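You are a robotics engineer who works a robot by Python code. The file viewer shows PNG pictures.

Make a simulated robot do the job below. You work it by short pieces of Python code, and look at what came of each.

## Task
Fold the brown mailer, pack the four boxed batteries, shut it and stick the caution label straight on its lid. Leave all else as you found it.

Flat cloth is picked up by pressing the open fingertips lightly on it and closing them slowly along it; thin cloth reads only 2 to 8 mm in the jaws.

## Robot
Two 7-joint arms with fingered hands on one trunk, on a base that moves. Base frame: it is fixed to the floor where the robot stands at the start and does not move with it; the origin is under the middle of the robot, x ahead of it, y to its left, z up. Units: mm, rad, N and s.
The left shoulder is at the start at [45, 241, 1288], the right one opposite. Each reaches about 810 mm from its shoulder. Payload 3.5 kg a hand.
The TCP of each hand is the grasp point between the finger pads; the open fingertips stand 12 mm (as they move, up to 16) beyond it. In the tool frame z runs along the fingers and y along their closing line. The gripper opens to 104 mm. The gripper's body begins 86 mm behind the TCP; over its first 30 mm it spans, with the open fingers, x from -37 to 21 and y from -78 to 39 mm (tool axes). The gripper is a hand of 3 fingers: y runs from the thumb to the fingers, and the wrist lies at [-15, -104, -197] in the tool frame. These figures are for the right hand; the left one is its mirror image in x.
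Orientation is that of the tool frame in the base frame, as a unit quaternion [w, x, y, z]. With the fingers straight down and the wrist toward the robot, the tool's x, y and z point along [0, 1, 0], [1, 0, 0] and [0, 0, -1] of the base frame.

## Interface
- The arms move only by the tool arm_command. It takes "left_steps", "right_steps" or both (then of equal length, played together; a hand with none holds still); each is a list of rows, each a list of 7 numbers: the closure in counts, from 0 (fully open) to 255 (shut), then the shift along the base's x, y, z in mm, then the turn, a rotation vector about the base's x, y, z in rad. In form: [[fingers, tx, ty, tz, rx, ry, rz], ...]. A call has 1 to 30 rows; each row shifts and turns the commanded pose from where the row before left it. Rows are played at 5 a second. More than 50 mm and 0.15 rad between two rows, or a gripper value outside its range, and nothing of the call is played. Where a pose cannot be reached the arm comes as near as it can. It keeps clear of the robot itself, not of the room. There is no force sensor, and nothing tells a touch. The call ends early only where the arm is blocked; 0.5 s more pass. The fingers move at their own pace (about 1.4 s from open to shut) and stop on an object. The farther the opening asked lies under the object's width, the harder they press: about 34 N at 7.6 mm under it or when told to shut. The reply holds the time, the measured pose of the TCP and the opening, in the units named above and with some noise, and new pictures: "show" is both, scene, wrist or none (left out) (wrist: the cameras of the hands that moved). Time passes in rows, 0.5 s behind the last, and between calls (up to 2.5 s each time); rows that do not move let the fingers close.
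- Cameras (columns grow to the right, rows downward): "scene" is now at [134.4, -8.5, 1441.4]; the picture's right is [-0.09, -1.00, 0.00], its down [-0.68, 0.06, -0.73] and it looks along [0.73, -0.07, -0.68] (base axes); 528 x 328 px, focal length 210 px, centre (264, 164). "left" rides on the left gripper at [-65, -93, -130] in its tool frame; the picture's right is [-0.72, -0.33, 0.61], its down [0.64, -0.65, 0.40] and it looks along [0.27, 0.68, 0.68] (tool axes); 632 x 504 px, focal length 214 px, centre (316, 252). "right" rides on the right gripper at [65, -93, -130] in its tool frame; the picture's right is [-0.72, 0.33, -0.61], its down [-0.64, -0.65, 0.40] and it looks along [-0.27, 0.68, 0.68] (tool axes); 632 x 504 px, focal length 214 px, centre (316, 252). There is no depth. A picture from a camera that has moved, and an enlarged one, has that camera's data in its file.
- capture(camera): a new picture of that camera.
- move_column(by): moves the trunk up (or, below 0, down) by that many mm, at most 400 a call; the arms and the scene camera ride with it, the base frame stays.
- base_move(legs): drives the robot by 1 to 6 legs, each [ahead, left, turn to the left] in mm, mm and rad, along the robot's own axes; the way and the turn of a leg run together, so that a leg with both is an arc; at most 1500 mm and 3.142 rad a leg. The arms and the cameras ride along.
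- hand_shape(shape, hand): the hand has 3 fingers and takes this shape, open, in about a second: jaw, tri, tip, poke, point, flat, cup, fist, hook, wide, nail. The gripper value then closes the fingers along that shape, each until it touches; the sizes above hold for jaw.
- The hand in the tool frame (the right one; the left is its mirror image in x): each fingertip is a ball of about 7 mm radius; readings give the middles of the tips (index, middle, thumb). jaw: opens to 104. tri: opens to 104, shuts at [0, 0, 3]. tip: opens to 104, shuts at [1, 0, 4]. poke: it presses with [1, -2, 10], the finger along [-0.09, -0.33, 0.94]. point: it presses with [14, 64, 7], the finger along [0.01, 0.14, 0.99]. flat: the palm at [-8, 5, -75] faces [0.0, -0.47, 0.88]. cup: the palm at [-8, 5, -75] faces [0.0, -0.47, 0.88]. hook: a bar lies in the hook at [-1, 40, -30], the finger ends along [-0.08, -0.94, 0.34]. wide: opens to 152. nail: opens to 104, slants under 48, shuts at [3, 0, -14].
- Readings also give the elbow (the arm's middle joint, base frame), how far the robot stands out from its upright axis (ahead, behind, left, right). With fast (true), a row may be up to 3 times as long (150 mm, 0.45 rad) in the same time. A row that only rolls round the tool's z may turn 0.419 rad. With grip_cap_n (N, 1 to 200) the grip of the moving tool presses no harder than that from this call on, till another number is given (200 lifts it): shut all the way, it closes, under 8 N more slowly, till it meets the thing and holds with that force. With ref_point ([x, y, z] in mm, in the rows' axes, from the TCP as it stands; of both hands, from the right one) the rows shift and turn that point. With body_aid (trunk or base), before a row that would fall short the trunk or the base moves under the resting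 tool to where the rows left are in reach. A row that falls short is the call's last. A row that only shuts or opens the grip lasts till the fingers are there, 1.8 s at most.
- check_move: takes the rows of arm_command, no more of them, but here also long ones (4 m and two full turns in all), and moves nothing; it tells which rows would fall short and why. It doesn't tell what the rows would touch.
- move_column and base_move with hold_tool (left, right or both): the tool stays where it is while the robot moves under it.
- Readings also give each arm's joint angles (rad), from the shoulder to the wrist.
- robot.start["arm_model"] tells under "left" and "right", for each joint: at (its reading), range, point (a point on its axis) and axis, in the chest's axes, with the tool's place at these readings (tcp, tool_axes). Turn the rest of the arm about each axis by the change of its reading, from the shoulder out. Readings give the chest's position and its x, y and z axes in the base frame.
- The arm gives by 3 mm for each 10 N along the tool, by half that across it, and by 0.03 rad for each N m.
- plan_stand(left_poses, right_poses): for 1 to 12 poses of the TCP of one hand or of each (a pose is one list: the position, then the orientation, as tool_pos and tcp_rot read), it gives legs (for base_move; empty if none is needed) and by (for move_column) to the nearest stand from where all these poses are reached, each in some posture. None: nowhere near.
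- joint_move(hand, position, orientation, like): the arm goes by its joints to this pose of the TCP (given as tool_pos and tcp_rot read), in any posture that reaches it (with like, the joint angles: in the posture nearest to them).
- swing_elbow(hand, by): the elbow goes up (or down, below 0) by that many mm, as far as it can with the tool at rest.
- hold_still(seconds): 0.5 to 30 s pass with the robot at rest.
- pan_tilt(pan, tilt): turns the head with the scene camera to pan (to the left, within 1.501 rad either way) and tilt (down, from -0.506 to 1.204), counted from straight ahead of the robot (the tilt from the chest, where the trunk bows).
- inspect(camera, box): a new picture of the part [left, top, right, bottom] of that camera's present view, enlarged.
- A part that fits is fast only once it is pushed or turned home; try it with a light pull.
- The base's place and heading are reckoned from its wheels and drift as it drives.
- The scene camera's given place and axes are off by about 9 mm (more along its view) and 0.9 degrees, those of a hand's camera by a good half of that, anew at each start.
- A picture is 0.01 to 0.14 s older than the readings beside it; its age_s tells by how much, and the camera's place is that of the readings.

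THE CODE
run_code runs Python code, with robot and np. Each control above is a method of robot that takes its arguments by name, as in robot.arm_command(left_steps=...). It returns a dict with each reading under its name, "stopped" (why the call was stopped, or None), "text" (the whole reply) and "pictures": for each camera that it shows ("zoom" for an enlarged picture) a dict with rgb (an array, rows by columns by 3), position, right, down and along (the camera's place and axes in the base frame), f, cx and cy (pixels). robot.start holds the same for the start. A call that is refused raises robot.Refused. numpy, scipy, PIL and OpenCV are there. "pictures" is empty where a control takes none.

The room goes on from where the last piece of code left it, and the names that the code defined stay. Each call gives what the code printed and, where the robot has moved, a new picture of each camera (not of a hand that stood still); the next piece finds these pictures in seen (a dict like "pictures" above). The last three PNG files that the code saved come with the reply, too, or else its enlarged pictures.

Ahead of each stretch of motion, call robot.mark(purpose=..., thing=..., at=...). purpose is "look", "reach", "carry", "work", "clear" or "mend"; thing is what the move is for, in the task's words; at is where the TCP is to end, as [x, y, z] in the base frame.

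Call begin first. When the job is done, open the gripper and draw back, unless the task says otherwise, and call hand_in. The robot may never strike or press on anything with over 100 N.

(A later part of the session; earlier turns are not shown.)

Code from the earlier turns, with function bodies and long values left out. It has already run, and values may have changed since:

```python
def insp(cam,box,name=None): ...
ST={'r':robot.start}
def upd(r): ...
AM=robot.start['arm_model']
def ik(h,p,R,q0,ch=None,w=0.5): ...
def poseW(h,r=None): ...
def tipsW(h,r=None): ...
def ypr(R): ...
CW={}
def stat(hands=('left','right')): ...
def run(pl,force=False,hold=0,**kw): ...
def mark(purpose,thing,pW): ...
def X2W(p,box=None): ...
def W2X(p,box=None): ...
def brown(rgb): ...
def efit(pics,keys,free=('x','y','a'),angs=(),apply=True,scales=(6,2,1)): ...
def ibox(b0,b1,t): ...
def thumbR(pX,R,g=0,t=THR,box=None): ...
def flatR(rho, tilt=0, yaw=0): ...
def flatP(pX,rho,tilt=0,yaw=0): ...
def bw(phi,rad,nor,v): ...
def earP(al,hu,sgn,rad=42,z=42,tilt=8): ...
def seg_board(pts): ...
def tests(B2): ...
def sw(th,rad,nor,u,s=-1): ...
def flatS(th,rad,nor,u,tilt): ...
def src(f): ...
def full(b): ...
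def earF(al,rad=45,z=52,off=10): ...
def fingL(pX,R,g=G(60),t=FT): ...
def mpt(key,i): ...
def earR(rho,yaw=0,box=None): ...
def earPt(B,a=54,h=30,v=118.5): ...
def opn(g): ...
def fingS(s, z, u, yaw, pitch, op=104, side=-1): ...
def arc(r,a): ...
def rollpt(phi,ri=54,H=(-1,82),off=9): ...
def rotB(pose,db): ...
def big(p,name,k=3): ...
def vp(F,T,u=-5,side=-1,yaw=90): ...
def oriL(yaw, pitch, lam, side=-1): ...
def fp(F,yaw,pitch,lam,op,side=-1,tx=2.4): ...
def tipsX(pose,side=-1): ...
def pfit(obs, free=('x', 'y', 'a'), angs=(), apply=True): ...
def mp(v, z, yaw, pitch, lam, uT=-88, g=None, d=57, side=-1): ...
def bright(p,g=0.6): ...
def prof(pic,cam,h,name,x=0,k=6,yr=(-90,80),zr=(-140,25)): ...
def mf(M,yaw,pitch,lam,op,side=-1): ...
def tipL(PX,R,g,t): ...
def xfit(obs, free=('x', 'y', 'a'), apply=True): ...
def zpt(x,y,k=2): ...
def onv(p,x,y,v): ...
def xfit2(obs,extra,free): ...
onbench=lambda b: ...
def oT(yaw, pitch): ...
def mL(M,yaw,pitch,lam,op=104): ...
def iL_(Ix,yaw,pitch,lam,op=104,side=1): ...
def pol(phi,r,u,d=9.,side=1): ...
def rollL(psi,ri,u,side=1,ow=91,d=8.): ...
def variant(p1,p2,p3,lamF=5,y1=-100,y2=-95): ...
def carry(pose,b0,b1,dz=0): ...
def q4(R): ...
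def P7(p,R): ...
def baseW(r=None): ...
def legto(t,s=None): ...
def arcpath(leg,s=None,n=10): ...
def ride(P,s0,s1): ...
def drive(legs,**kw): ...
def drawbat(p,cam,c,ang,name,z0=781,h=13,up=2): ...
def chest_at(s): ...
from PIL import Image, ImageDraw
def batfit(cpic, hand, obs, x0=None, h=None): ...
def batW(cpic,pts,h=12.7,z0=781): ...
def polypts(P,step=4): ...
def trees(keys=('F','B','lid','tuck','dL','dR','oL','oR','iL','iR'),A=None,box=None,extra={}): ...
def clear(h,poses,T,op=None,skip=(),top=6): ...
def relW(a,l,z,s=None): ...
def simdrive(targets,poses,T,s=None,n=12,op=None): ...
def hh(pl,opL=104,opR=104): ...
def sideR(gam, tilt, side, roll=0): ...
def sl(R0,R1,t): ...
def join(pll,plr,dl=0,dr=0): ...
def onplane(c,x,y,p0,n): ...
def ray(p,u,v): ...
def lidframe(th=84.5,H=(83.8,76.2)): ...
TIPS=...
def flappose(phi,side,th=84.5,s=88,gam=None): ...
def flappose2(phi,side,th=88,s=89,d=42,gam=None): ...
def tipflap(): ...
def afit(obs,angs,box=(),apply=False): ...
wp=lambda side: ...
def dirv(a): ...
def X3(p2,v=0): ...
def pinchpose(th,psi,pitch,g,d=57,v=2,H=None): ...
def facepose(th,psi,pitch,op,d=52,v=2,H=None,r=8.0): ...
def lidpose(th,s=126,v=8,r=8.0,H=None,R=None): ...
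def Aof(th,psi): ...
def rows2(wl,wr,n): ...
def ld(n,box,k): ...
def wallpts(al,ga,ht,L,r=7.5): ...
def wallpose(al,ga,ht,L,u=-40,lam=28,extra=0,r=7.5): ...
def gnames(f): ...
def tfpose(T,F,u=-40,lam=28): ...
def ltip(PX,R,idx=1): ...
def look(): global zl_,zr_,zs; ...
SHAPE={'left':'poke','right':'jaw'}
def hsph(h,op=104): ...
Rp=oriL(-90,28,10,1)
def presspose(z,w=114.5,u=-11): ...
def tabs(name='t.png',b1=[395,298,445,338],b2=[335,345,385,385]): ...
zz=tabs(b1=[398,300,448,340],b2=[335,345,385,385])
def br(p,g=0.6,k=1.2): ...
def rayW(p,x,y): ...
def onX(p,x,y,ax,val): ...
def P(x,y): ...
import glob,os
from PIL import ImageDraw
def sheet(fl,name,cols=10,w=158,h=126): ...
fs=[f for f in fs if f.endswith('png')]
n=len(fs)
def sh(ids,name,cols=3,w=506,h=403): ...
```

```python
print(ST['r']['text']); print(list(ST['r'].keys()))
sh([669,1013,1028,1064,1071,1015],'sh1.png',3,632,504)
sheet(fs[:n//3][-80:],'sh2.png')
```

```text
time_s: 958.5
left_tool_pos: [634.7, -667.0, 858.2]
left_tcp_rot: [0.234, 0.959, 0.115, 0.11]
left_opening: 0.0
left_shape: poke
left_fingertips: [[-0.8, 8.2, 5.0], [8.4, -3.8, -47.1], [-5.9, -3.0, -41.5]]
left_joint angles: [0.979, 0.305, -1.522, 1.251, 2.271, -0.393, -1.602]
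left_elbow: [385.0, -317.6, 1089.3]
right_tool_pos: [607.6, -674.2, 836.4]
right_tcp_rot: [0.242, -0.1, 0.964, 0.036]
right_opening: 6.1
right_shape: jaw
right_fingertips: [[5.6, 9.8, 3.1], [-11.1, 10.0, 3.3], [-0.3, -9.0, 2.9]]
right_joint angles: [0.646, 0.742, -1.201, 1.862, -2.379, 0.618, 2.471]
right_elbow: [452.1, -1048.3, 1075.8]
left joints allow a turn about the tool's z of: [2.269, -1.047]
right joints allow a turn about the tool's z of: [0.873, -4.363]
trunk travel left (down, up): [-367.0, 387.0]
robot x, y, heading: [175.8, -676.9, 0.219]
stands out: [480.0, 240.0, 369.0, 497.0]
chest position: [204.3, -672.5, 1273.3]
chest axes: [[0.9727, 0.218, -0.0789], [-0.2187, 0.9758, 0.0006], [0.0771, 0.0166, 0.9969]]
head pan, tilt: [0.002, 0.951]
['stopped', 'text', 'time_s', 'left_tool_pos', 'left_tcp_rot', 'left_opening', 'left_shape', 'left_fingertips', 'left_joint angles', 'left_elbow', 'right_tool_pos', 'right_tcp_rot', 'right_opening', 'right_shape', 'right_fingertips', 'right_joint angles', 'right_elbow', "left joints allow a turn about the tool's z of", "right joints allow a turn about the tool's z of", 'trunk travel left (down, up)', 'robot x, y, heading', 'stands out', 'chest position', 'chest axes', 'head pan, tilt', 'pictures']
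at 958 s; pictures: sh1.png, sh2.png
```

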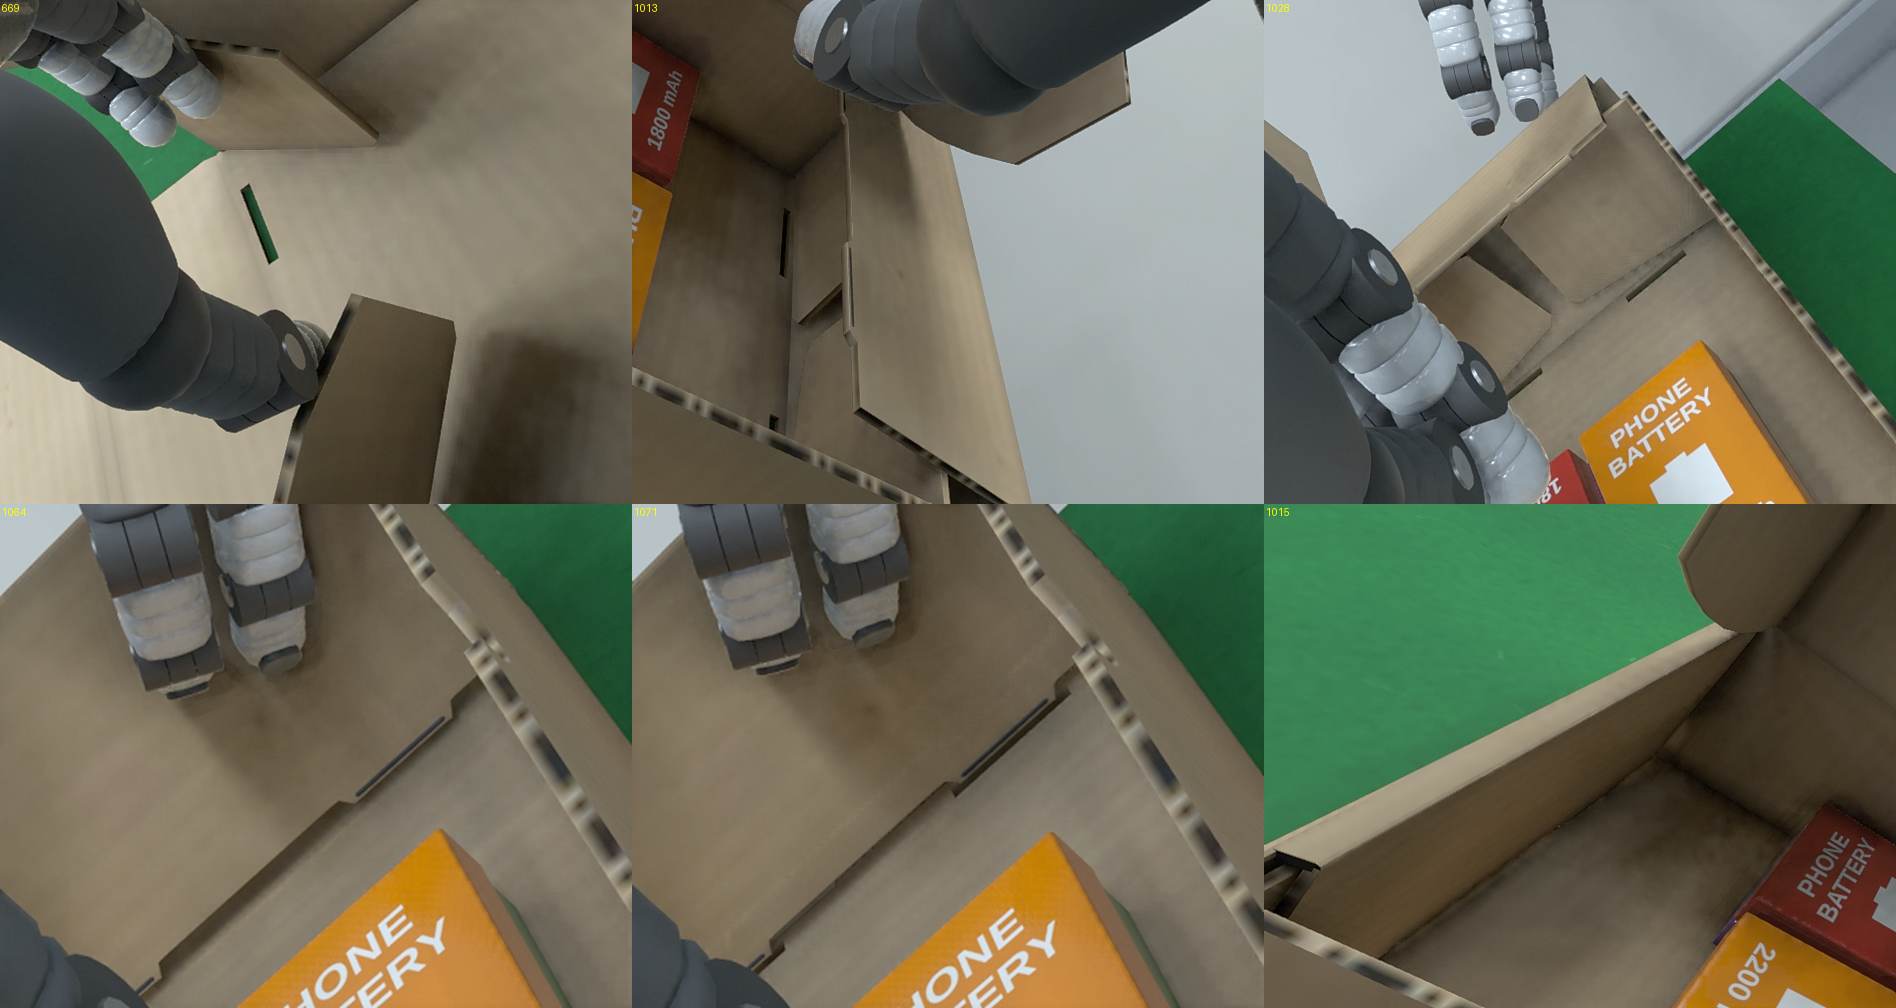

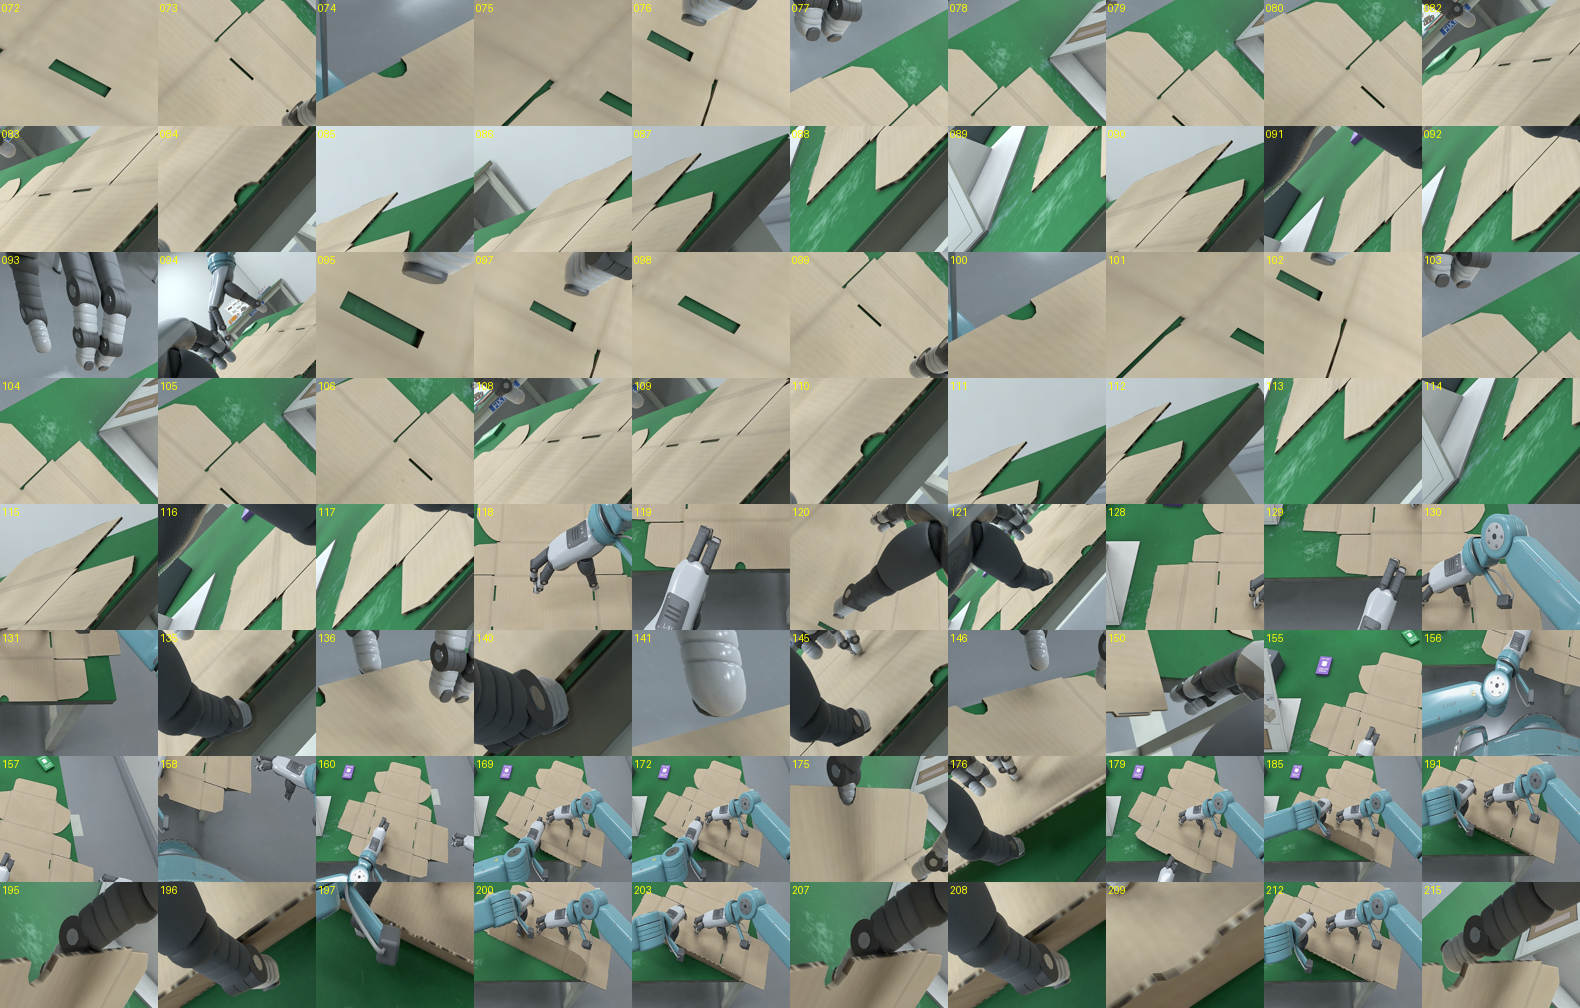

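```python
sh([95,72,98,76,150,1017],'sh1.png',3,632,504)
import json
print(open('pics/095_zoom.json').read())
```

```text
{"position": [583.5, -622.4, 997.1], "right": [0.6309, 0.4762, 0.6126], "down": [0.7675, -0.4986, -0.4029], "along": [0.1136, 0.7244, -0.68], "f": 2162.0, "cx": 930.9, "cy": -1391.0, "age_s": 0.045}
at 958 s; pictures: sh1.png
```

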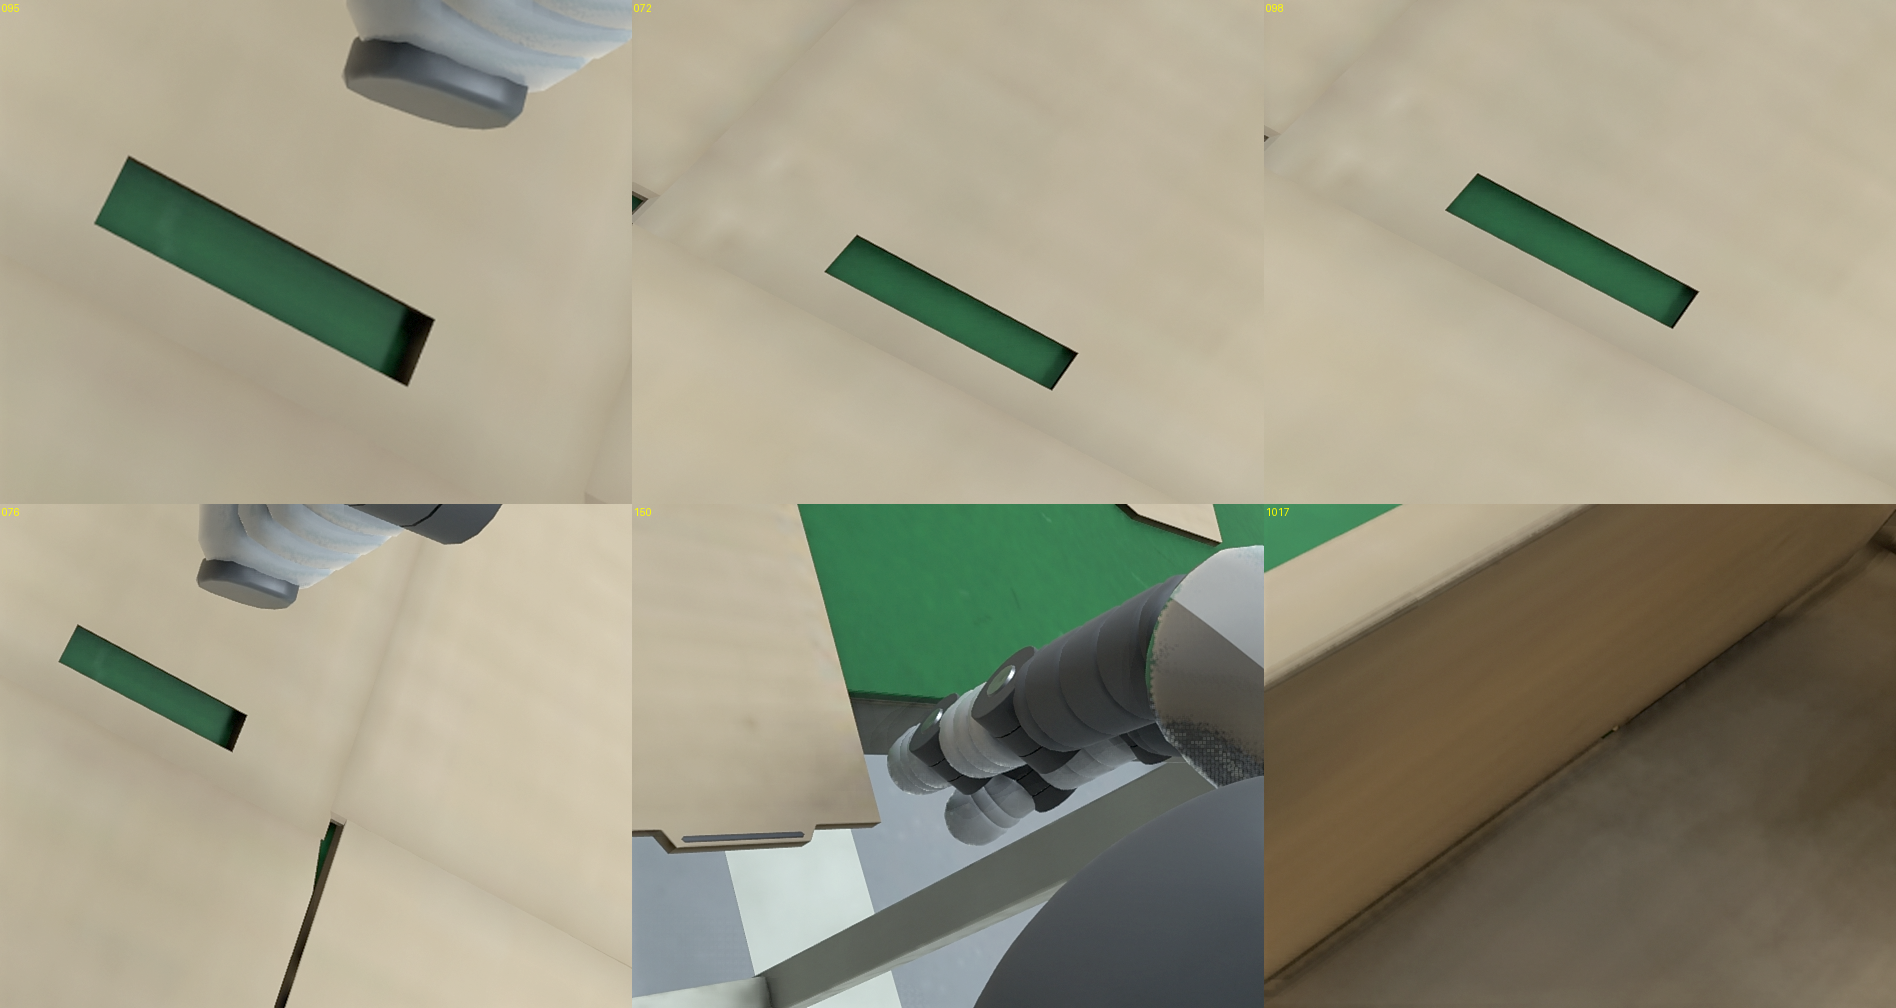

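```python
def ld(i):
    j=json.load(open(f'pics/{i:03d}_zoom.json')); j['rgb']=np.asarray(Image.open(f'pics/{i:03d}_zoom.png').convert('RGB')); return j
def onzB(p,x,y,z):
    d=np.array(p['along'])+(x-p['cx'])/p['f']*np.array(p['right'])+(y-p['cy'])/p['f']*np.array(p['down']); o=np.array(p['position']); return o+d*(z-o[2])/d[2]
p=ld(95); Q=[onzB(p,x,y,783) for x,y in [(128,156),(435,319),(408,386),(95,223)]]
print([np.linalg.norm(Q[i]-Q[(i+1)%4]).round(2) for i in range(4)])
for t in (2,2.5,3): print(t,np.linalg.norm(onzB(p,414,311,783-t)[:2]-Q[1][:2]).round(2))
p=ld(72); Q=[onzB(p,x-632,y,783) for x,y in [(857,235),(1078,353),(1052,390),(824,271)]]
print([np.linalg.norm(Q[i]-Q[(i+1)%4]).round(2) for i in range(4)])
# earlier seated states: capsule centre relative to slot
def caps(p,s1,s2,b1,b2,k=632/506,off=(0,0)):
    f=lambda q:((q[0]-off[0])*k,(q[1]-off[1])*k)
    S1,S2=onzB(p,*f(s1),783),onzB(p,*f(s2),783); e=(S2-S1)/np.linalg.norm(S2-S1); n=np.cross([0,0,1],e)
    if np.dot(n,S1-np.array(p['position']))<0: n=-n
    out=[]
    for z in (-1,-0.5,0,0.5,1,1.5,2):
        B1,B2=onzB(p,*f(b1),783+z),onzB(p,*f(b2),783+z); m=(B1+B2)/2-(S1+S2)/2
        out.append((z,round(float(m@n),2),round(float(m@e),2)))
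    return out
print(587,caps(ld(587),(59,330),(446,77),(88,286),(375,97)))
print(608,caps(ld(608),(553,311),(931,63),(594,280),(876,95),off=(506,0)))
print(627,caps(ld(627),(1073,312),(1449,63),(1107,273),(1387,89),off=(1012,0)))
print(757,caps(ld(757),(82,127),(316,303),(127,140),(307,275)))
print(770,caps(ld(770),(1050,123),(1296,307),(1089,143),(1280,283),off=(1012,0)))
print('now',caps(zz[1],(745,394),(1018,193),(761,347),(965,202),k=1,off=(632,0)))
```

```text
[np.float64(32.37), np.float64(4.79), np.float64(32.3), np.float64(4.74)]
2 1.15
2.5 0.89
3 0.62
[np.float64(32.32), np.float64(4.73), np.float64(32.46), np.float64(4.72)]
587 [(-1, 2.58, -0.19), (-0.5, 2.21, -0.15), (0, 1.84, -0.12), (0.5, 1.46, -0.08), (1, 1.09, -0.04), (1.5, 0.72, -0.0), (2, 0.35, 0.04)]
608 [(-1, 1.04, -0.14), (-0.5, 0.67, -0.1), (0, 0.3, -0.06), (0.5, -0.08, -0.02), (1, -0.45, 0.02), (1.5, -0.82, 0.06), (2, -1.19, 0.1)]
627 [(-1, 1.9, -0.15), (-0.5, 1.52, -0.11), (0, 1.14, -0.07), (0.5, 0.76, -0.03), (1, 0.38, 0.02), (1.5, 0.0, 0.06), (2, -0.38, 0.1)]
757 [(-1, 2.46, 1.52), (-0.5, 2.12, 1.3), (0, 1.77, 1.09), (0.5, 1.43, 0.87), (1, 1.09, 0.65), (1.5, 0.75, 0.43), (2, 0.41, 0.22)]
770 [(-1, 1.52, 1.19), (-0.5, 1.18, 0.96), (0, 0.83, 0.73), (0.5, 0.49, 0.5), (1, 0.15, 0.27), (1.5, -0.2, 0.04), (2, -0.54, -0.19)]
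now [(-1, 3.49, -2.54), (-0.5, 2.98, -2.04), (0, 2.47, -1.54), (0.5, 1.96, -1.04), (1, 1.45, -0.54), (1.5, 0.94, -0.04), (2, 0.43, 0.46)]
at 958 s; pictures: none, as the robot has not moved
```

```python
from scipy.spatial.transform import Rotation as Rot
def toolfrom(p,h):
    if h=='left': c=np.array([-65,-93,-130.]); A=np.array([[-0.72,-0.33,0.61],[0.64,-0.65,0.40],[0.27,0.68,0.68]])
    else: c=np.array([65,-93,-130.]); A=np.array([[-0.72,0.33,-0.61],[-0.64,-0.65,0.40],[-0.27,0.68,0.68]])
    B=np.array([p['right'],p['down'],p['along']]); R,_=Rot.align_vectors(B,A)
    return np.array(p['position'])-R.apply(c),R
for i,h in ((587,'left'),(608,'left'),(612,'left'),(632,'left'),(765,'right'),(774,'right')):
    pp,R=toolfrom(ld(i),h); print(i,h,pp.round(1),'ypr(base)',ypr(R).round(1),'z',R.apply([0,0,1]).round(2),'y',R.apply([0,1,0]).round(2))
print('Rp z',Rp.apply([0,0,1]).round(2),'y',Rp.apply([0,1,0]).round(2))
```

```text
587 left [ 666.4 -683.3  869.5] ypr(base) [-68.6  19.8  11.9] z [ 0.31 -0.24 -0.92] y [ 0.28 -0.9   0.33]
608 left [ 664.4 -683.   868.8] ypr(base) [-68.5  19.8  11.6] z [ 0.3  -0.25 -0.92] y [ 0.28 -0.9   0.33]
612 left [ 664.4 -683.   868.8] ypr(base) [-68.5  19.8  11.6] z [ 0.3  -0.25 -0.92] y [ 0.28 -0.9   0.33]
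632 left [ 665.1 -681.8  867.7] ypr(base) [-68.6  20.2  11.7] z [ 0.3  -0.25 -0.92] y [ 0.28 -0.9   0.34]
765 right [ 636.9 -434.3  871.3] ypr(base) [ 98.9  19.3 -11.3] z [ 0.13  0.35 -0.93] y [-0.21  0.92  0.32]
774 right [ 635.3 -431.6  871.5] ypr(base) [ 99.1  19.8 -11.2] z [ 0.13  0.36 -0.92] y [-0.21  0.92  0.33]
Rp z [ 0.16 -0.47 -0.87] y [-0.02 -0.88  0.47]
at 958 s; pictures: none, as the robot has not moved
```

```python
T=trees()
IDX2=np.array([-1.8,-1.0,3.2])
ql=np.array(ST['r']['left_joint angles'])
def pp2(R,z,w=114.5,u=-11): return X2W([u,-w,z])-R.apply(IDX2),R,0
print('now',clear('left',[CW['left']],T,skip=('tipI','f1'),top=5),hh({'left':[CW['left']],'right':[CW['right']]},0,6))
res=[]
for yaw in (-90,-75,-60,-45):
  for pitch in (5,10,15):
    for lam in (10,15,20):
      for u in (-11,-4):
        R=oriL(yaw,pitch,lam,1); ps_=[pp2(R,92,u=u),pp2(R,83,u=u)]
        q,e,_=ik('left',*ps_[1][:2],ql)
        c=clear('left',ps_,T,skip=('tipI','f1'),top=2); h=hh({'left':ps_,'right':[CW['right']]*2},0,6)
        res.append((min(c[0][0],h[0]),yaw,pitch,lam,u,round(e,1),c,h,q.round(2)))
for r_ in sorted(res,key=lambda r:-r[0])[:14]: print(r_)
```

```text
now [(6.8, 0, ('mid', 'dR')), (11.7, 0, ('wrist', 'dL')), (14.0, 0, ('wrist', 'tuck')), (16.5, 0, ('knuckle', 'dR')), (22.2, 0, ('mid', 'iR'))] (5.5, 0, 't1', 'f2')
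(2.6, -90, 5, 20, -4, 0.0, [(2.6, 0, ('mid', 'dR')), (9.9, 1, ('wrist', 'tuck'))], (8.0, 1, 'knuckle', 'palm'), array([ 0.94,  0.23, -1.35,  1.47,  0.91, -0.72, -0.53]))
(1.7, -90, 15, 20, -11, 0.0, [(3.5, 0, ('mid', 'dR')), (15.0, 0, ('wrist', 'tuck'))], (1.7, 1, 'knuckle', 'palm'), array([ 1.47,  0.19, -2.2 ,  1.5 ,  2.64,  0.15, -1.55]))
(1.6, -90, 5, 20, -11, 0.0, [(8.5, 0, ('mid', 'dR')), (16.7, 1, ('wrist', 'tuck'))], (1.6, 1, 'knuckle', 'palm'), array([ 0.91,  0.24, -1.33,  1.5 ,  0.88, -0.75, -0.52]))
(1.5, -90, 5, 15, -11, 0.0, [(1.5, 1, ('wrist', 'tuck')), (3.4, 0, ('body2', 'tuck'))], (8.4, 1, 'knuckle', 'palm'), array([ 1.05,  0.23, -1.48,  1.44,  1.09, -0.67, -0.5 ]))
(1.3, -75, 5, 20, -4, 0.0, [(1.4, 0, ('mid', 'dR')), (7.3, 0, ('palm', 'dR'))], (1.3, 1, 't3', 'palm'), array([ 0.71,  0.15, -1.12,  1.55,  0.48, -0.92, -0.28]))
(1.2, -90, 10, 20, -11, 0.0, [(5.8, 0, ('mid', 'dR')), (15.1, 1, ('wrist', 'tuck'))], (1.2, 1, 'knuckle', 'palm'), array([ 0.86,  0.27, -1.29,  1.51,  0.93, -0.67, -0.6 ]))
(1.1, -90, 10, 20, -4, 0.0, [(1.1, 0, ('mid', 'dR')), (8.1, 1, ('wrist', 'tuck'))], (7.7, 1, 'knuckle', 'palm'), array([ 1.58,  0.09, -2.32,  1.48,  2.74,  0.16, -1.51]))
(0.5, -75, 5, 15, -11, 0.0, [(1.1, 0, ('mid', 'dR')), (5.8, 0, ('palm', 'dR'))], (0.5, 1, 't2', 'knuckle'), array([ 0.79,  0.18, -1.18,  1.54,  0.62, -0.9 , -0.24]))
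(-1.1, -75, 5, 15, -4, 0.0, [(-1.1, 0, ('palm', 'dR')), (-0.3, 0, ('mid', 'dR'))], (6.6, 1, 't2', 'knuckle'), array([ 0.81,  0.17, -1.2 ,  1.51,  0.64, -0.88, -0.24]))
(-1.5, -90, 10, 15, -11, 0.0, [(-1.5, 1, ('wrist', 'tuck')), (3.1, 0, ('mid', 'dR'))], (8.2, 1, 'knuckle', 'palm'), array([ 1.02,  0.27, -1.46,  1.44,  1.16, -0.58, -0.59]))
(-1.9, -90, 15, 15, -11, 0.0, [(-1.9, 0, ('wrist', 'tuck')), (0.4, 0, ('mid', 'dR'))], (7.9, 1, 't1', 'f2'), array([ 1.46,  0.19, -2.16,  1.44,  2.51,  0.01, -1.39]))
(-2.3, -90, 15, 20, -4, 0.0, [(-2.3, 0, ('mid', 'dR')), (8.0, 0, ('wrist', 'tuck'))], (8.2, 1, 'knuckle', 'palm'), array([ 0.87,  0.29, -1.31,  1.47,  1.07, -0.54, -0.7 ]))
(-2.3, -75, 10, 20, -4, 0.0, [(-2.3, 0, ('mid', 'dR')), (6.9, 0, ('knuckle', 'dR'))], (0.4, 1, 't3', 'palm'), array([ 0.61,  0.15, -1.01,  1.58,  0.48, -0.85, -0.39]))
(-2.4, -75, 10, 15, -11, 0.0, [(-2.4, 0, ('mid', 'dR')), (6.4, 0, ('knuckle', 'dR'))], (0.1, 1, 't2', 'knuckle'), array([ 0.69,  0.19, -1.08,  1.56,  0.62, -0.84, -0.34]))
at 958 s; pictures: none, as the robot has not moved
```

```python
print(TIPS)
SHAPE['left']='jaw'
IJ=np.array([-6,7,4.])
def pj(R,z,w=115.5,u=-11): return X2W([u,-w,z])-R.apply(IJ),R,255
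res=[]
for yaw in (-100,-90,-80,-70):
  for pitch in (16,20,24):
    for lam in (8,12,16,20):
      for u in (-18,-12,-6):
        R=oriL(yaw,pitch,lam,1); ps_=[pj(R,92,u=u),pj(R,83,u=u)]
        q,e,_=ik('left',*ps_[1][:2],ql)
        c=clear('left',ps_,T,op=0,skip=('tipI','tipM','tipT'),top=30); c=[x for x in c if x[2][1] not in ('oR','iR')][:2]; h=hh({'left':ps_,'right':[CW['right']]*2},0,6)
        res.append((min(c[0][0],h[0]),yaw,pitch,lam,u,round(e,1),c,h,q.round(2)))
for r_ in sorted(res,key=lambda r:-r[0])[:10]: print(r_)
SHAPE['left']='poke'
qr=np.array(ST['r']['right_joint angles']); print(AM['right']['range'])
for lam,u,z in ((28,-14,20),(33,-10,23)):
  for pitch in (0,10):
    R=oriL(90,pitch,lam,-1); p=X2W([u,-118,z]); q,e,_=ik('right',p,R,qr); print(lam,pitch,ypr(R).round(0),q.round(2),round(e,1))
```

```text
{-1: [array([6.5, 4. , 4. ]), array([-11. ,   4.5,   3.5]), array([ 0.5, -7. ,  3.5])], 1: [array([-6.5,  4. ,  4. ]), array([11. ,  4.5,  3.5]), array([-0.5, -7. ,  3.5])]}
(9.4, -90, 24, 16, -18, 0.0, [(9.4, 0, ('wrist', 'tuck')), (10.6, 0, ('f1', 'dR'))], (10.0, 1, 'knuckle', 'palm'), array([ 1.16,  0.36, -1.8 ,  1.44,  2.27, -0.11, -1.47]))
(8.0, -90, 24, 20, -12, 0.0, [(8.0, 0, ('f1', 'dR')), (15.2, 0, ('f2', 'dR'))], (9.5, 1, 'knuckle', 'palm'), array([ 1.18,  0.36, -1.84,  1.46,  2.31, -0.02, -1.54]))
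(8.0, -80, 24, 8, -18, 0.0, [(8.0, 0, ('f1', 'dR')), (11.9, 0, ('wrist', 'tuck'))], (8.8, 1, 't1', 'f1'), array([ 1.24,  0.34, -1.92,  1.46,  2.46, -0.01, -1.41]))
(7.7, -80, 24, 12, -18, 0.0, [(9.5, 0, ('f1', 'dR')), (14.8, 0, ('f2', 'dR'))], (7.7, 1, 't1', 'f1'), array([ 0.73,  0.35, -1.2 ,  1.51,  1.14, -0.46, -0.68]))
(7.6, -80, 20, 12, -18, 0.0, [(7.6, 0, ('f1', 'dR')), (11.5, 0, ('f2', 'dR'))], (8.9, 1, 't1', 'f1'), array([ 0.74,  0.32, -1.17,  1.53,  1.02, -0.56, -0.59]))
(7.1, -70, 24, 12, -12, 0.0, [(7.1, 0, ('f1', 'dR')), (11.9, 0, ('f2', 'dR'))], (8.3, 1, 't3', 'knuckle'), array([ 1.25,  0.33, -1.97,  1.59,  2.78,  0.35, -1.68]))
(6.9, -80, 24, 16, -12, 0.0, [(6.9, 0, ('f1', 'dR')), (12.9, 0, ('f2', 'dR'))], (11.4, 1, 't3', 'knuckle'), array([ 0.62,  0.3 , -1.06,  1.53,  0.99, -0.51, -0.71]))
(6.6, -80, 24, 16, -18, 0.0, [(11.3, 0, ('f1', 'dR')), (17.5, 0, ('f2', 'dR'))], (6.6, 1, 't1', 'f1'), array([ 0.59,  0.3 , -1.04,  1.56,  0.97, -0.53, -0.71]))
(6.5, -80, 24, 20, -12, 0.0, [(8.4, 0, ('f1', 'dR')), (15.5, 0, ('f2', 'dR'))], (6.5, 1, 'knuckle', 'palm'), array([ 0.51,  0.26, -0.94,  1.57,  0.86, -0.56, -0.76]))
(6.5, -70, 20, 8, -18, 0.0, [(7.4, 0, ('f1', 'dR')), (10.2, 0, ('f2', 'dR'))], (6.5, 1, 't1', 'f1'), array([ 1.38,  0.27, -2.11,  1.58,  2.86,  0.31, -1.56]))
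[[-1.15192, 2.96706], [-0.40143, 2.56563], [-2.56563, 2.56563], [0.03491, 2.51327], [-2.86234, 2.86234], [-2.00713, 2.00713], [-3.00197, 3.00197]]
28 0 [ 89.  -0. -28.] [ 0.67  0.66 -1.24  1.68 -2.34  0.56  2.4 ] 0.0
28 10 [ 83.  11. -28.] [ 0.71  0.72 -1.33  1.62 -1.99  0.3   2.16] 0.0
33 0 [ 89.  -0. -33.] [ 0.62  0.66 -1.2   1.71 -2.48  0.53  2.44] 0.0
33 10 [ 82.  12. -32.] [ 0.68  0.73 -1.33  1.65 -2.25  0.23  2.35] 0.0
at 958 s; pictures: none, as the robot has not moved
```

```python
def stripe(z2,s1,s2,b1,b2): return [x for x in caps(z2,s1,s2,b1,b2,k=1,off=(632,0))]
cr=CW['right']
dn=lambda d:(cr[0]+[0,0,-d],cr[1],cr[2])
pl=rows2([presspose(89,122),presspose(89,119.2),presspose(79,119.2),presspose(78,119.2)],[dn(0),dn(0),dn(3),dn(8)],[3,1,2,2])
r=run(pl,hold=0,grip_cap_n=32)
print(W2X(tipsW('left')[0]), [W2X(t).round(1) for t in tipsW('right')])
z=insp('left',[290,245,450,385],'z.png'); zz=tabs(b1=[398,300,448,340],b2=[335,345,385,385])
```

```text
left p [ 434.9 -194.7  868.5] ypr [-86.8  28.7   9.3] err [-0.1 -1.6  5.8] rot err [-0.3 -0.5 -0.1] open 0.0 tips [[-1.8, -0.4, 3.2], [8.4, -3.8, -47.1], [-5.9, -3.0, -41.5]] q [ 1.02  0.33 -1.56  1.29  2.3  -0.37 -1.59] elbow [ 275.  206. 1097.]
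right p [ 409.2 -198.3  834.3] ypr [ 88.6   1.6 -28.5] err [ 1.1  0.5 13.5] rot err [ 0.4 -0.6 -0.3] open 5.1 tips [[5.7, 9.4, 2.6], [-11.1, 10.0, 3.3], [0.0, -8.0, 2.1]] q [ 0.64  0.74 -1.2   1.85 -2.38  0.6   2.46] elbow [ 172. -529. 1072.]
[ -12.075 -115.479   82.251] [array([ -40.4, -109.1,   46.5]), array([ -25.4, -108.4,   54. ]), array([ -35.4, -126.5,   49.3])]
at 961 s; pictures: scene, left, z.png, t.png
```

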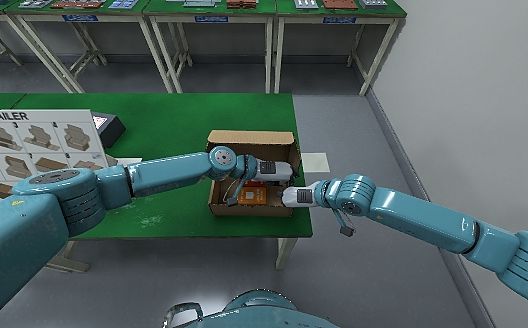

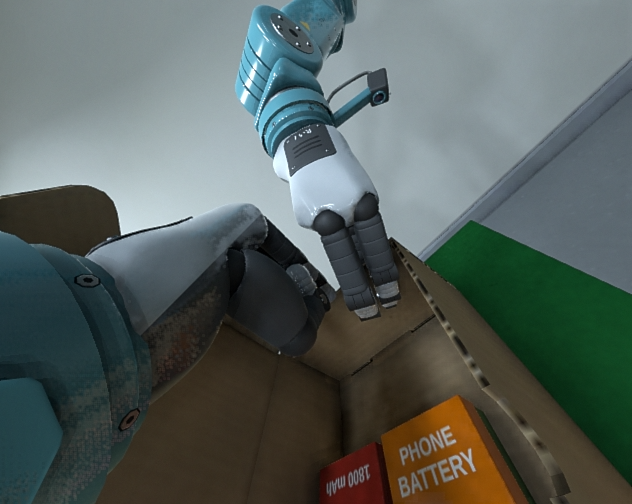

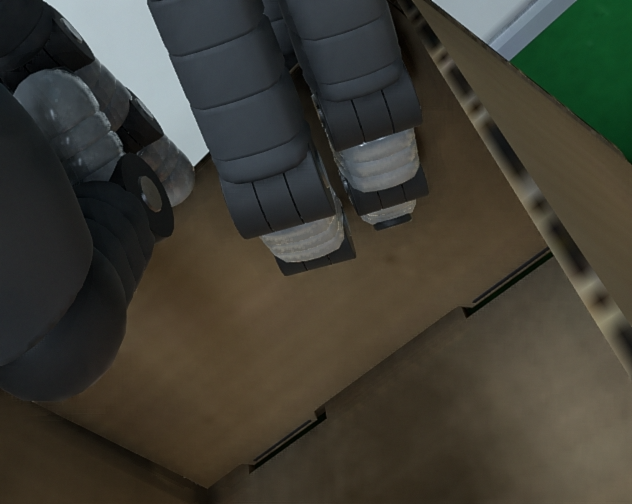

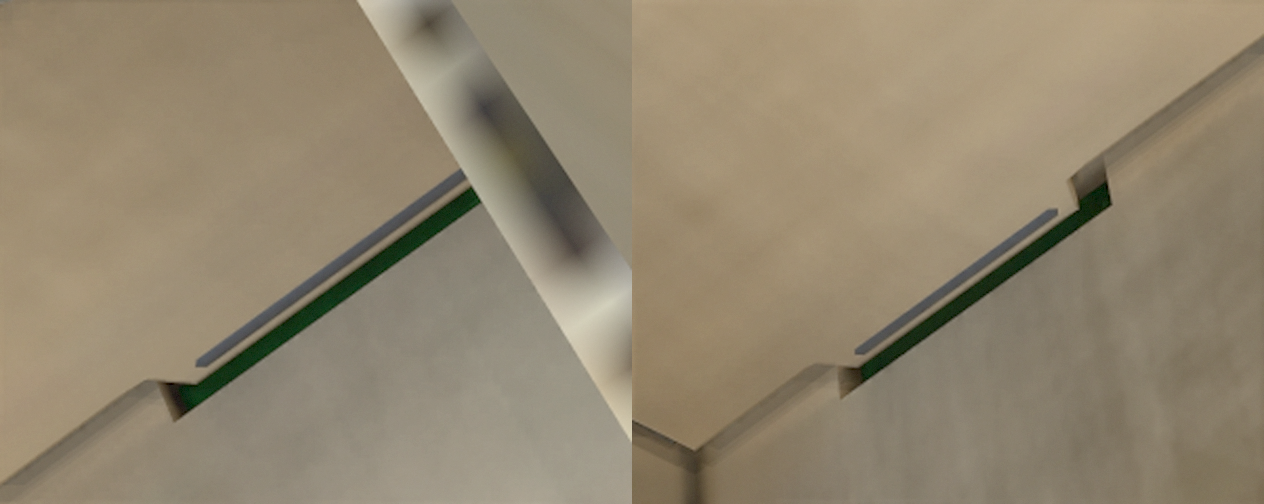

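```python
def gridov(pz,pp,R,x0,name,ys=range(-50,51,10),zs=range(-100,11,10),k=2):
    im=Image.fromarray(br(pz,0.7,1.1)).resize((pz['rgb'].shape[1]*k,pz['rgb'].shape[0]*k),Image.LANCZOS); d=ImageDraw.Draw(im)
    def pr(q):
        v=pp+R.apply(q)-np.array(pz['position']); return (k*(pz['cx']+pz['f']*v@np.array(pz['right'])/(v@np.array(pz['along']))),k*(pz['cy']+pz['f']*v@np.array(pz['down'])/(v@np.array(pz['along']))))
    for y in ys:
        d.line([pr([x0,y,zs[0]]),pr([x0,y,zs[-1]])],fill=(255,0,0) if y==0 else (255,255,0),width=1); d.text(pr([x0,y,zs[-1]]),str(y),fill=(255,255,255))
    for z_ in zs:
        d.line([pr([x0,ys[0],z_]),pr([x0,ys[-1],z_])],fill=(0,255,255),width=1); d.text(pr([x0,ys[-1],z_]),str(z_),fill=(255,255,255))
    im.save(name)
pp,R=toolfrom(ld(765),'right'); pz=ld(766); v=R.inv().apply(np.array(pz['position'])-pp); print(v/np.linalg.norm(v))
gridov(pz,pp,R,6,'a.png')
import glob
print([f for f in sorted(glob.glob('pics/9[3-6]*.png'))])
sh([938,250,478,419,93,94],'sh1.png')
```

```text
[ 0.467  0.047 -0.883]
['pics/930_zoom.png', 'pics/931_left.png', 'pics/931_right.png', 'pics/931_scene.png', 'pics/932_left.png', 'pics/938_zoom.png', 'pics/939_left.png', 'pics/939_right.png', 'pics/939_scene.png', 'pics/943_left.png', 'pics/943_right.png', 'pics/943_scene.png', 'pics/944_zoom.png', 'pics/945_zoom.png', 'pics/946_zoom.png', 'pics/947_zoom.png', 'pics/949_left.png', 'pics/949_right.png', 'pics/949_scene.png', 'pics/952_zoom.png', 'pics/953_left.png', 'pics/953_right.png', 'pics/953_scene.png', 'pics/957_zoom.png', 'pics/958_left.png', 'pics/958_right.png', 'pics/958_scene.png', 'pics/962_zoom.png', 'pics/963_left.png', 'pics/963_right.png', 'pics/963_scene.png', 'pics/967_zoom.png', 'pics/968_left.png', 'pics/968_right.png', 'pics/968_scene.png',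 'pics/969_zoom.png']
at 961 s; pictures: a.png, sh1.png
```

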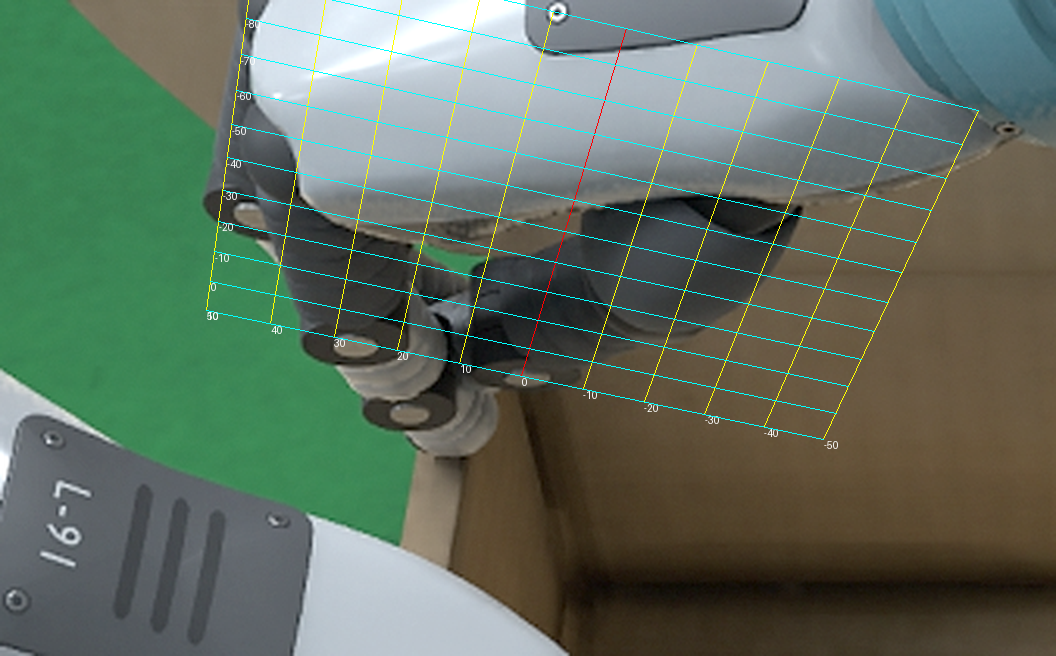

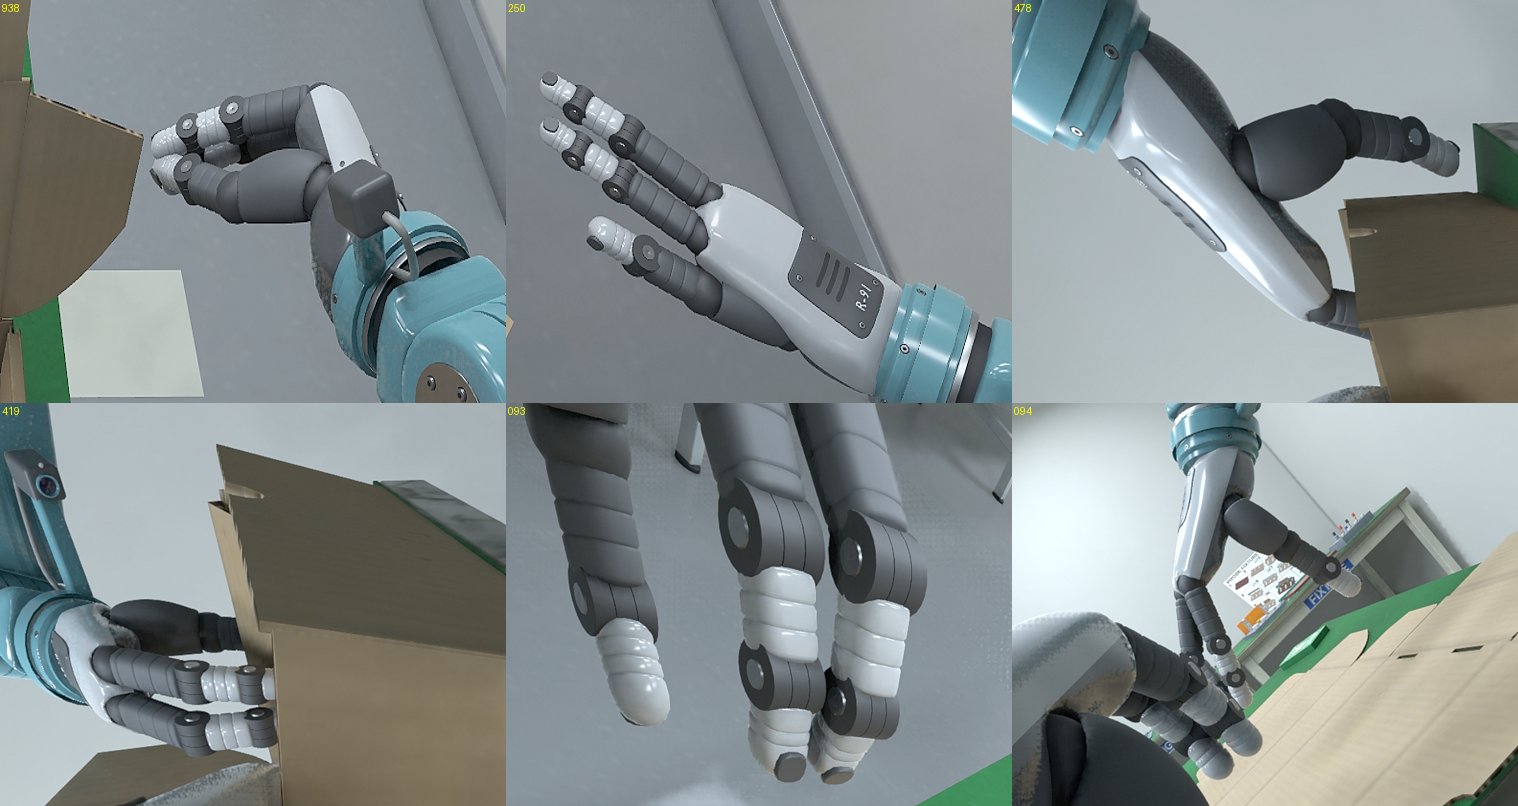

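```python
import linecache
ks=[k for k in linecache.cache if str(k).startswith('code')]
print(len(ks),ks[:3],ks[-3:])
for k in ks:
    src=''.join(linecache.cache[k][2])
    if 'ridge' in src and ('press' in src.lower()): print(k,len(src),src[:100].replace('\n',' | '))
```

```text
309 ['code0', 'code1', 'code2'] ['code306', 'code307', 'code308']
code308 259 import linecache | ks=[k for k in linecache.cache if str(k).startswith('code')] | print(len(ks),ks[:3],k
at 961 s; pictures: none, as the robot has not moved
```

```python
SHAPE['left']='jaw'
RA=oriL(-90,22,15,1); IJ=np.array([-6,5,4.])
def pj(z,w=116.5,u=-17,g=255): return X2W([u,-w,z])-RA.apply(IJ),RA,g
rp=[poseW('right')+(0,)]
for u in (-17,-22):
 for w in (110,100,85):
  for z_ in (104,115):
    P_=pj(z_,w,u); out=[]
    for op in (30,70,104):
        out.append((clear('left',[P_],T,op=op,top=1)[0],hh({'left':[P_],'right':rp},op,6)))
    print(u,w,z_,[(a[0],a[2],b[0],b[2:]) for a,b in out])
P_=pj(83); print(clear('left',[P_],T,op=0,top=6),hh({'left':[P_],'right':rp},0,6),ik('left',*P_[:2],ql)[0].round(2))
SHAPE['left']='poke'
```

```text
-17 110 104 [(0.2, ('wrist', 'tuck'), 15.1, ('f2', 'palm')), (0.2, ('wrist', 'tuck'), 15.0, ('f2', 'palm')), (0.2, ('wrist', 'tuck'), 15.8, ('f2', 'palm'))]
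-17 110 115 [(0.6, ('wrist', 'tuck'), 18.1, ('f1', 'palm')), (0.6, ('wrist', 'tuck'), 19.8, ('f1', 'palm')), (0.6, ('wrist', 'tuck'), 19.7, ('f1', 'body'))]
-17 100 104 [(0.2, ('wrist', 'tuck'), 18.5, ('f2', 'palm')), (0.2, ('wrist', 'tuck'), 16.9, ('f1', 'palm')), (0.2, ('wrist', 'tuck'), 17.0, ('f2', 'palm'))]
-17 100 115 [(0.6, ('wrist', 'tuck'), 19.6, ('f1', 'palm')), (0.6, ('wrist', 'tuck'), 19.1, ('f1', 'palm')), (0.6, ('wrist', 'tuck'), 21.6, ('f1', 'palm'))]
-17 85 104 [(0.6, ('wrist', 'tuck'), 18.9, ('tipI', 'f2')), (0.6, ('wrist', 'tuck'), 19.2, ('f1', 'palm')), (0.6, ('wrist', 'tuck'), 17.7, ('f1', 'palm'))]
-17 85 115 [(0.9, ('wrist', 'tuck'), 22.2, ('f1', 'palm')), (0.9, ('wrist', 'tuck'), 21.3, ('f1', 'palm')), (0.9, ('wrist', 'tuck'), 21.0, ('f1', 'palm'))]
-22 110 104 [(5.2, ('wrist', 'tuck'), 10.5, ('f2', 'palm')), (5.2, ('wrist', 'tuck'), 10.5, ('f2', 'palm')), (5.2, ('wrist', 'tuck'), 11.4, ('f2', 'palm'))]
-22 110 115 [(5.5, ('wrist', 'tuck'), 13.2, ('f1', 'palm')), (5.5, ('wrist', 'tuck'), 15.1, ('f1', 'palm')), (5.5, ('wrist', 'tuck'), 14.9, ('f1', 'body'))]
-22 100 104 [(5.2, ('wrist', 'tuck'), 14.2, ('f1', 'palm')), (5.2, ('wrist', 'tuck'), 11.9, ('f1', 'palm')), (5.2, ('wrist', 'tuck'), 12.8, ('f2', 'palm'))]
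-22 100 115 [(5.5, ('wrist', 'tuck'), 14.9, ('f1', 'palm')), (5.5, ('wrist', 'tuck'), 14.3, ('f1', 'palm')), (5.5, ('wrist', 'tuck'), 17.1, ('f1', 'palm'))]
-22 85 104 [(5.5, ('wrist', 'tuck'), 14.1, ('f1', 'palm')), (5.5, ('wrist', 'tuck'), 14.5, ('f1', 'palm')), (5.5, ('wrist', 'tuck'), 12.8, ('f1', 'palm'))]
-22 85 115 [(5.8, ('wrist', 'tuck'), 17.6, ('f1', 'palm')), (5.8, ('wrist', 'tuck'), 16.7, ('f1', 'palm')), (5.8, ('tipM', 'dR'), 16.5, ('f1', 'palm'))]
[(-1.9, 0, ('tipI', 'oR')), (-0.4, 0, ('tipI', 'iR')), (1.7, 0, ('tipT', 'iR')), (2.5, 0, ('tipM', 'oR')), (2.8, 0, ('tipM', 'iR')), (5.4, 0, ('tipT', 'oR'))] (8.3, 0, 'knuckle', 'palm') [ 1.22  0.32 -1.87  1.41  2.29 -0.11 -1.42]
at 961 s; pictures: none, as the robot has not moved
```

```python
RA=oriL(-90,23,16,1)
def pj(z,w=116.5,u=-18,g=255): return X2W([u,-w,z])-RA.apply(IJ),RA,g
cr=CW['right']; cr2=(cr[0]+[0,0,10],cr[1],cr[2])
mark('mend','top of the right side wall',pj(84)[0])
pl=rows2([presspose(92,118),pj(102,112,g=0)],[cr2,cr2],[2,2])
r=run(pl,grip_cap_n=14)
r=robot.hand_shape(shape='jaw',hand='left'); upd(r); SHAPE['left']='jaw'; stat(('left',))
pl={'left':[pj(102-1.5*i,112+0.7*i,g=g) for i,g in enumerate((60,120,180,225,245,255,255),1)]}
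r=run(pl,grip_cap_n=200)
print([W2X(t).round(1) for t in tipsW('left')], [W2X(t).round(1) for t in tipsW('right')])
z=insp('left',[290,235,450,375],'z.png'); zs=insp('scene',[255,150,325,215],'zs.png')
```

```text
left p [ 432.7 -185.   891. ] ypr [-85.3  24.   14.6] err [0.  0.6 2.9] rot err [-0.2  0.1 -0.2] open 0.0 tips [[-3.1, -2.4, 2.4], [8.4, -3.8, -47.1], [-5.9, -3.0, -41.5]] q [ 1.28  0.36 -1.9   1.51  2.2  -0.06 -1.3 ] elbow [ 306.  216. 1157.]
right p [ 408.  -197.9  834.2] ypr [ 88.8   1.2 -28. ] err [-0.   1.   3.4] rot err [ 0.  -0.1 -0.3] open 6.1 tips [[6.2, 10.7, 4.6], [-11.1, 10.6, 4.1], [-1.5, -9.5, 3.4]] q [ 0.64  0.74 -1.19  1.86 -2.37  0.62  2.46] elbow [ 171. -528. 1074.]
left p [ 433.  -185.3  890.8] ypr [-85.4  23.9  14.7] err [0.3 0.4 2.7] rot err [-0.1 -0.  -0.3] open 95.3 tips [[-4.2, 54.2, 4.1], [11.1, 52.0, 4.9], [0.3, -57.8, 2.2]] q [ 1.28  0.36 -1.9   1.5   2.2  -0.07 -1.3 ] elbow [ 306.  216. 1157.]
left p [ 432.  -192.2  879.3] ypr [-85.4  23.9  14.7] err [-0.6 -1.6  1.7] rot err [-0.1 -0.  -0.3] open 16.6 tips [[-6.0, 10.8, 3.8], [10.8, 11.1, 4.4], [-0.1, -23.3, 2.5]] q [ 1.24  0.34 -1.87  1.46  2.18 -0.08 -1.31] elbow [ 302.  210. 1149.]
[array([ -18.6, -123.7,   95.6]), array([  -2.3, -122.5,   99.5]), array([-13.1, -91.3,  84.9])] [array([ -41.4, -107.2,   44.5]), array([ -26.4, -107.3,   53. ]), array([ -35.2, -126.2,   48.5])]
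at 965 s; pictures: scene, left, z.png, zs.png
```

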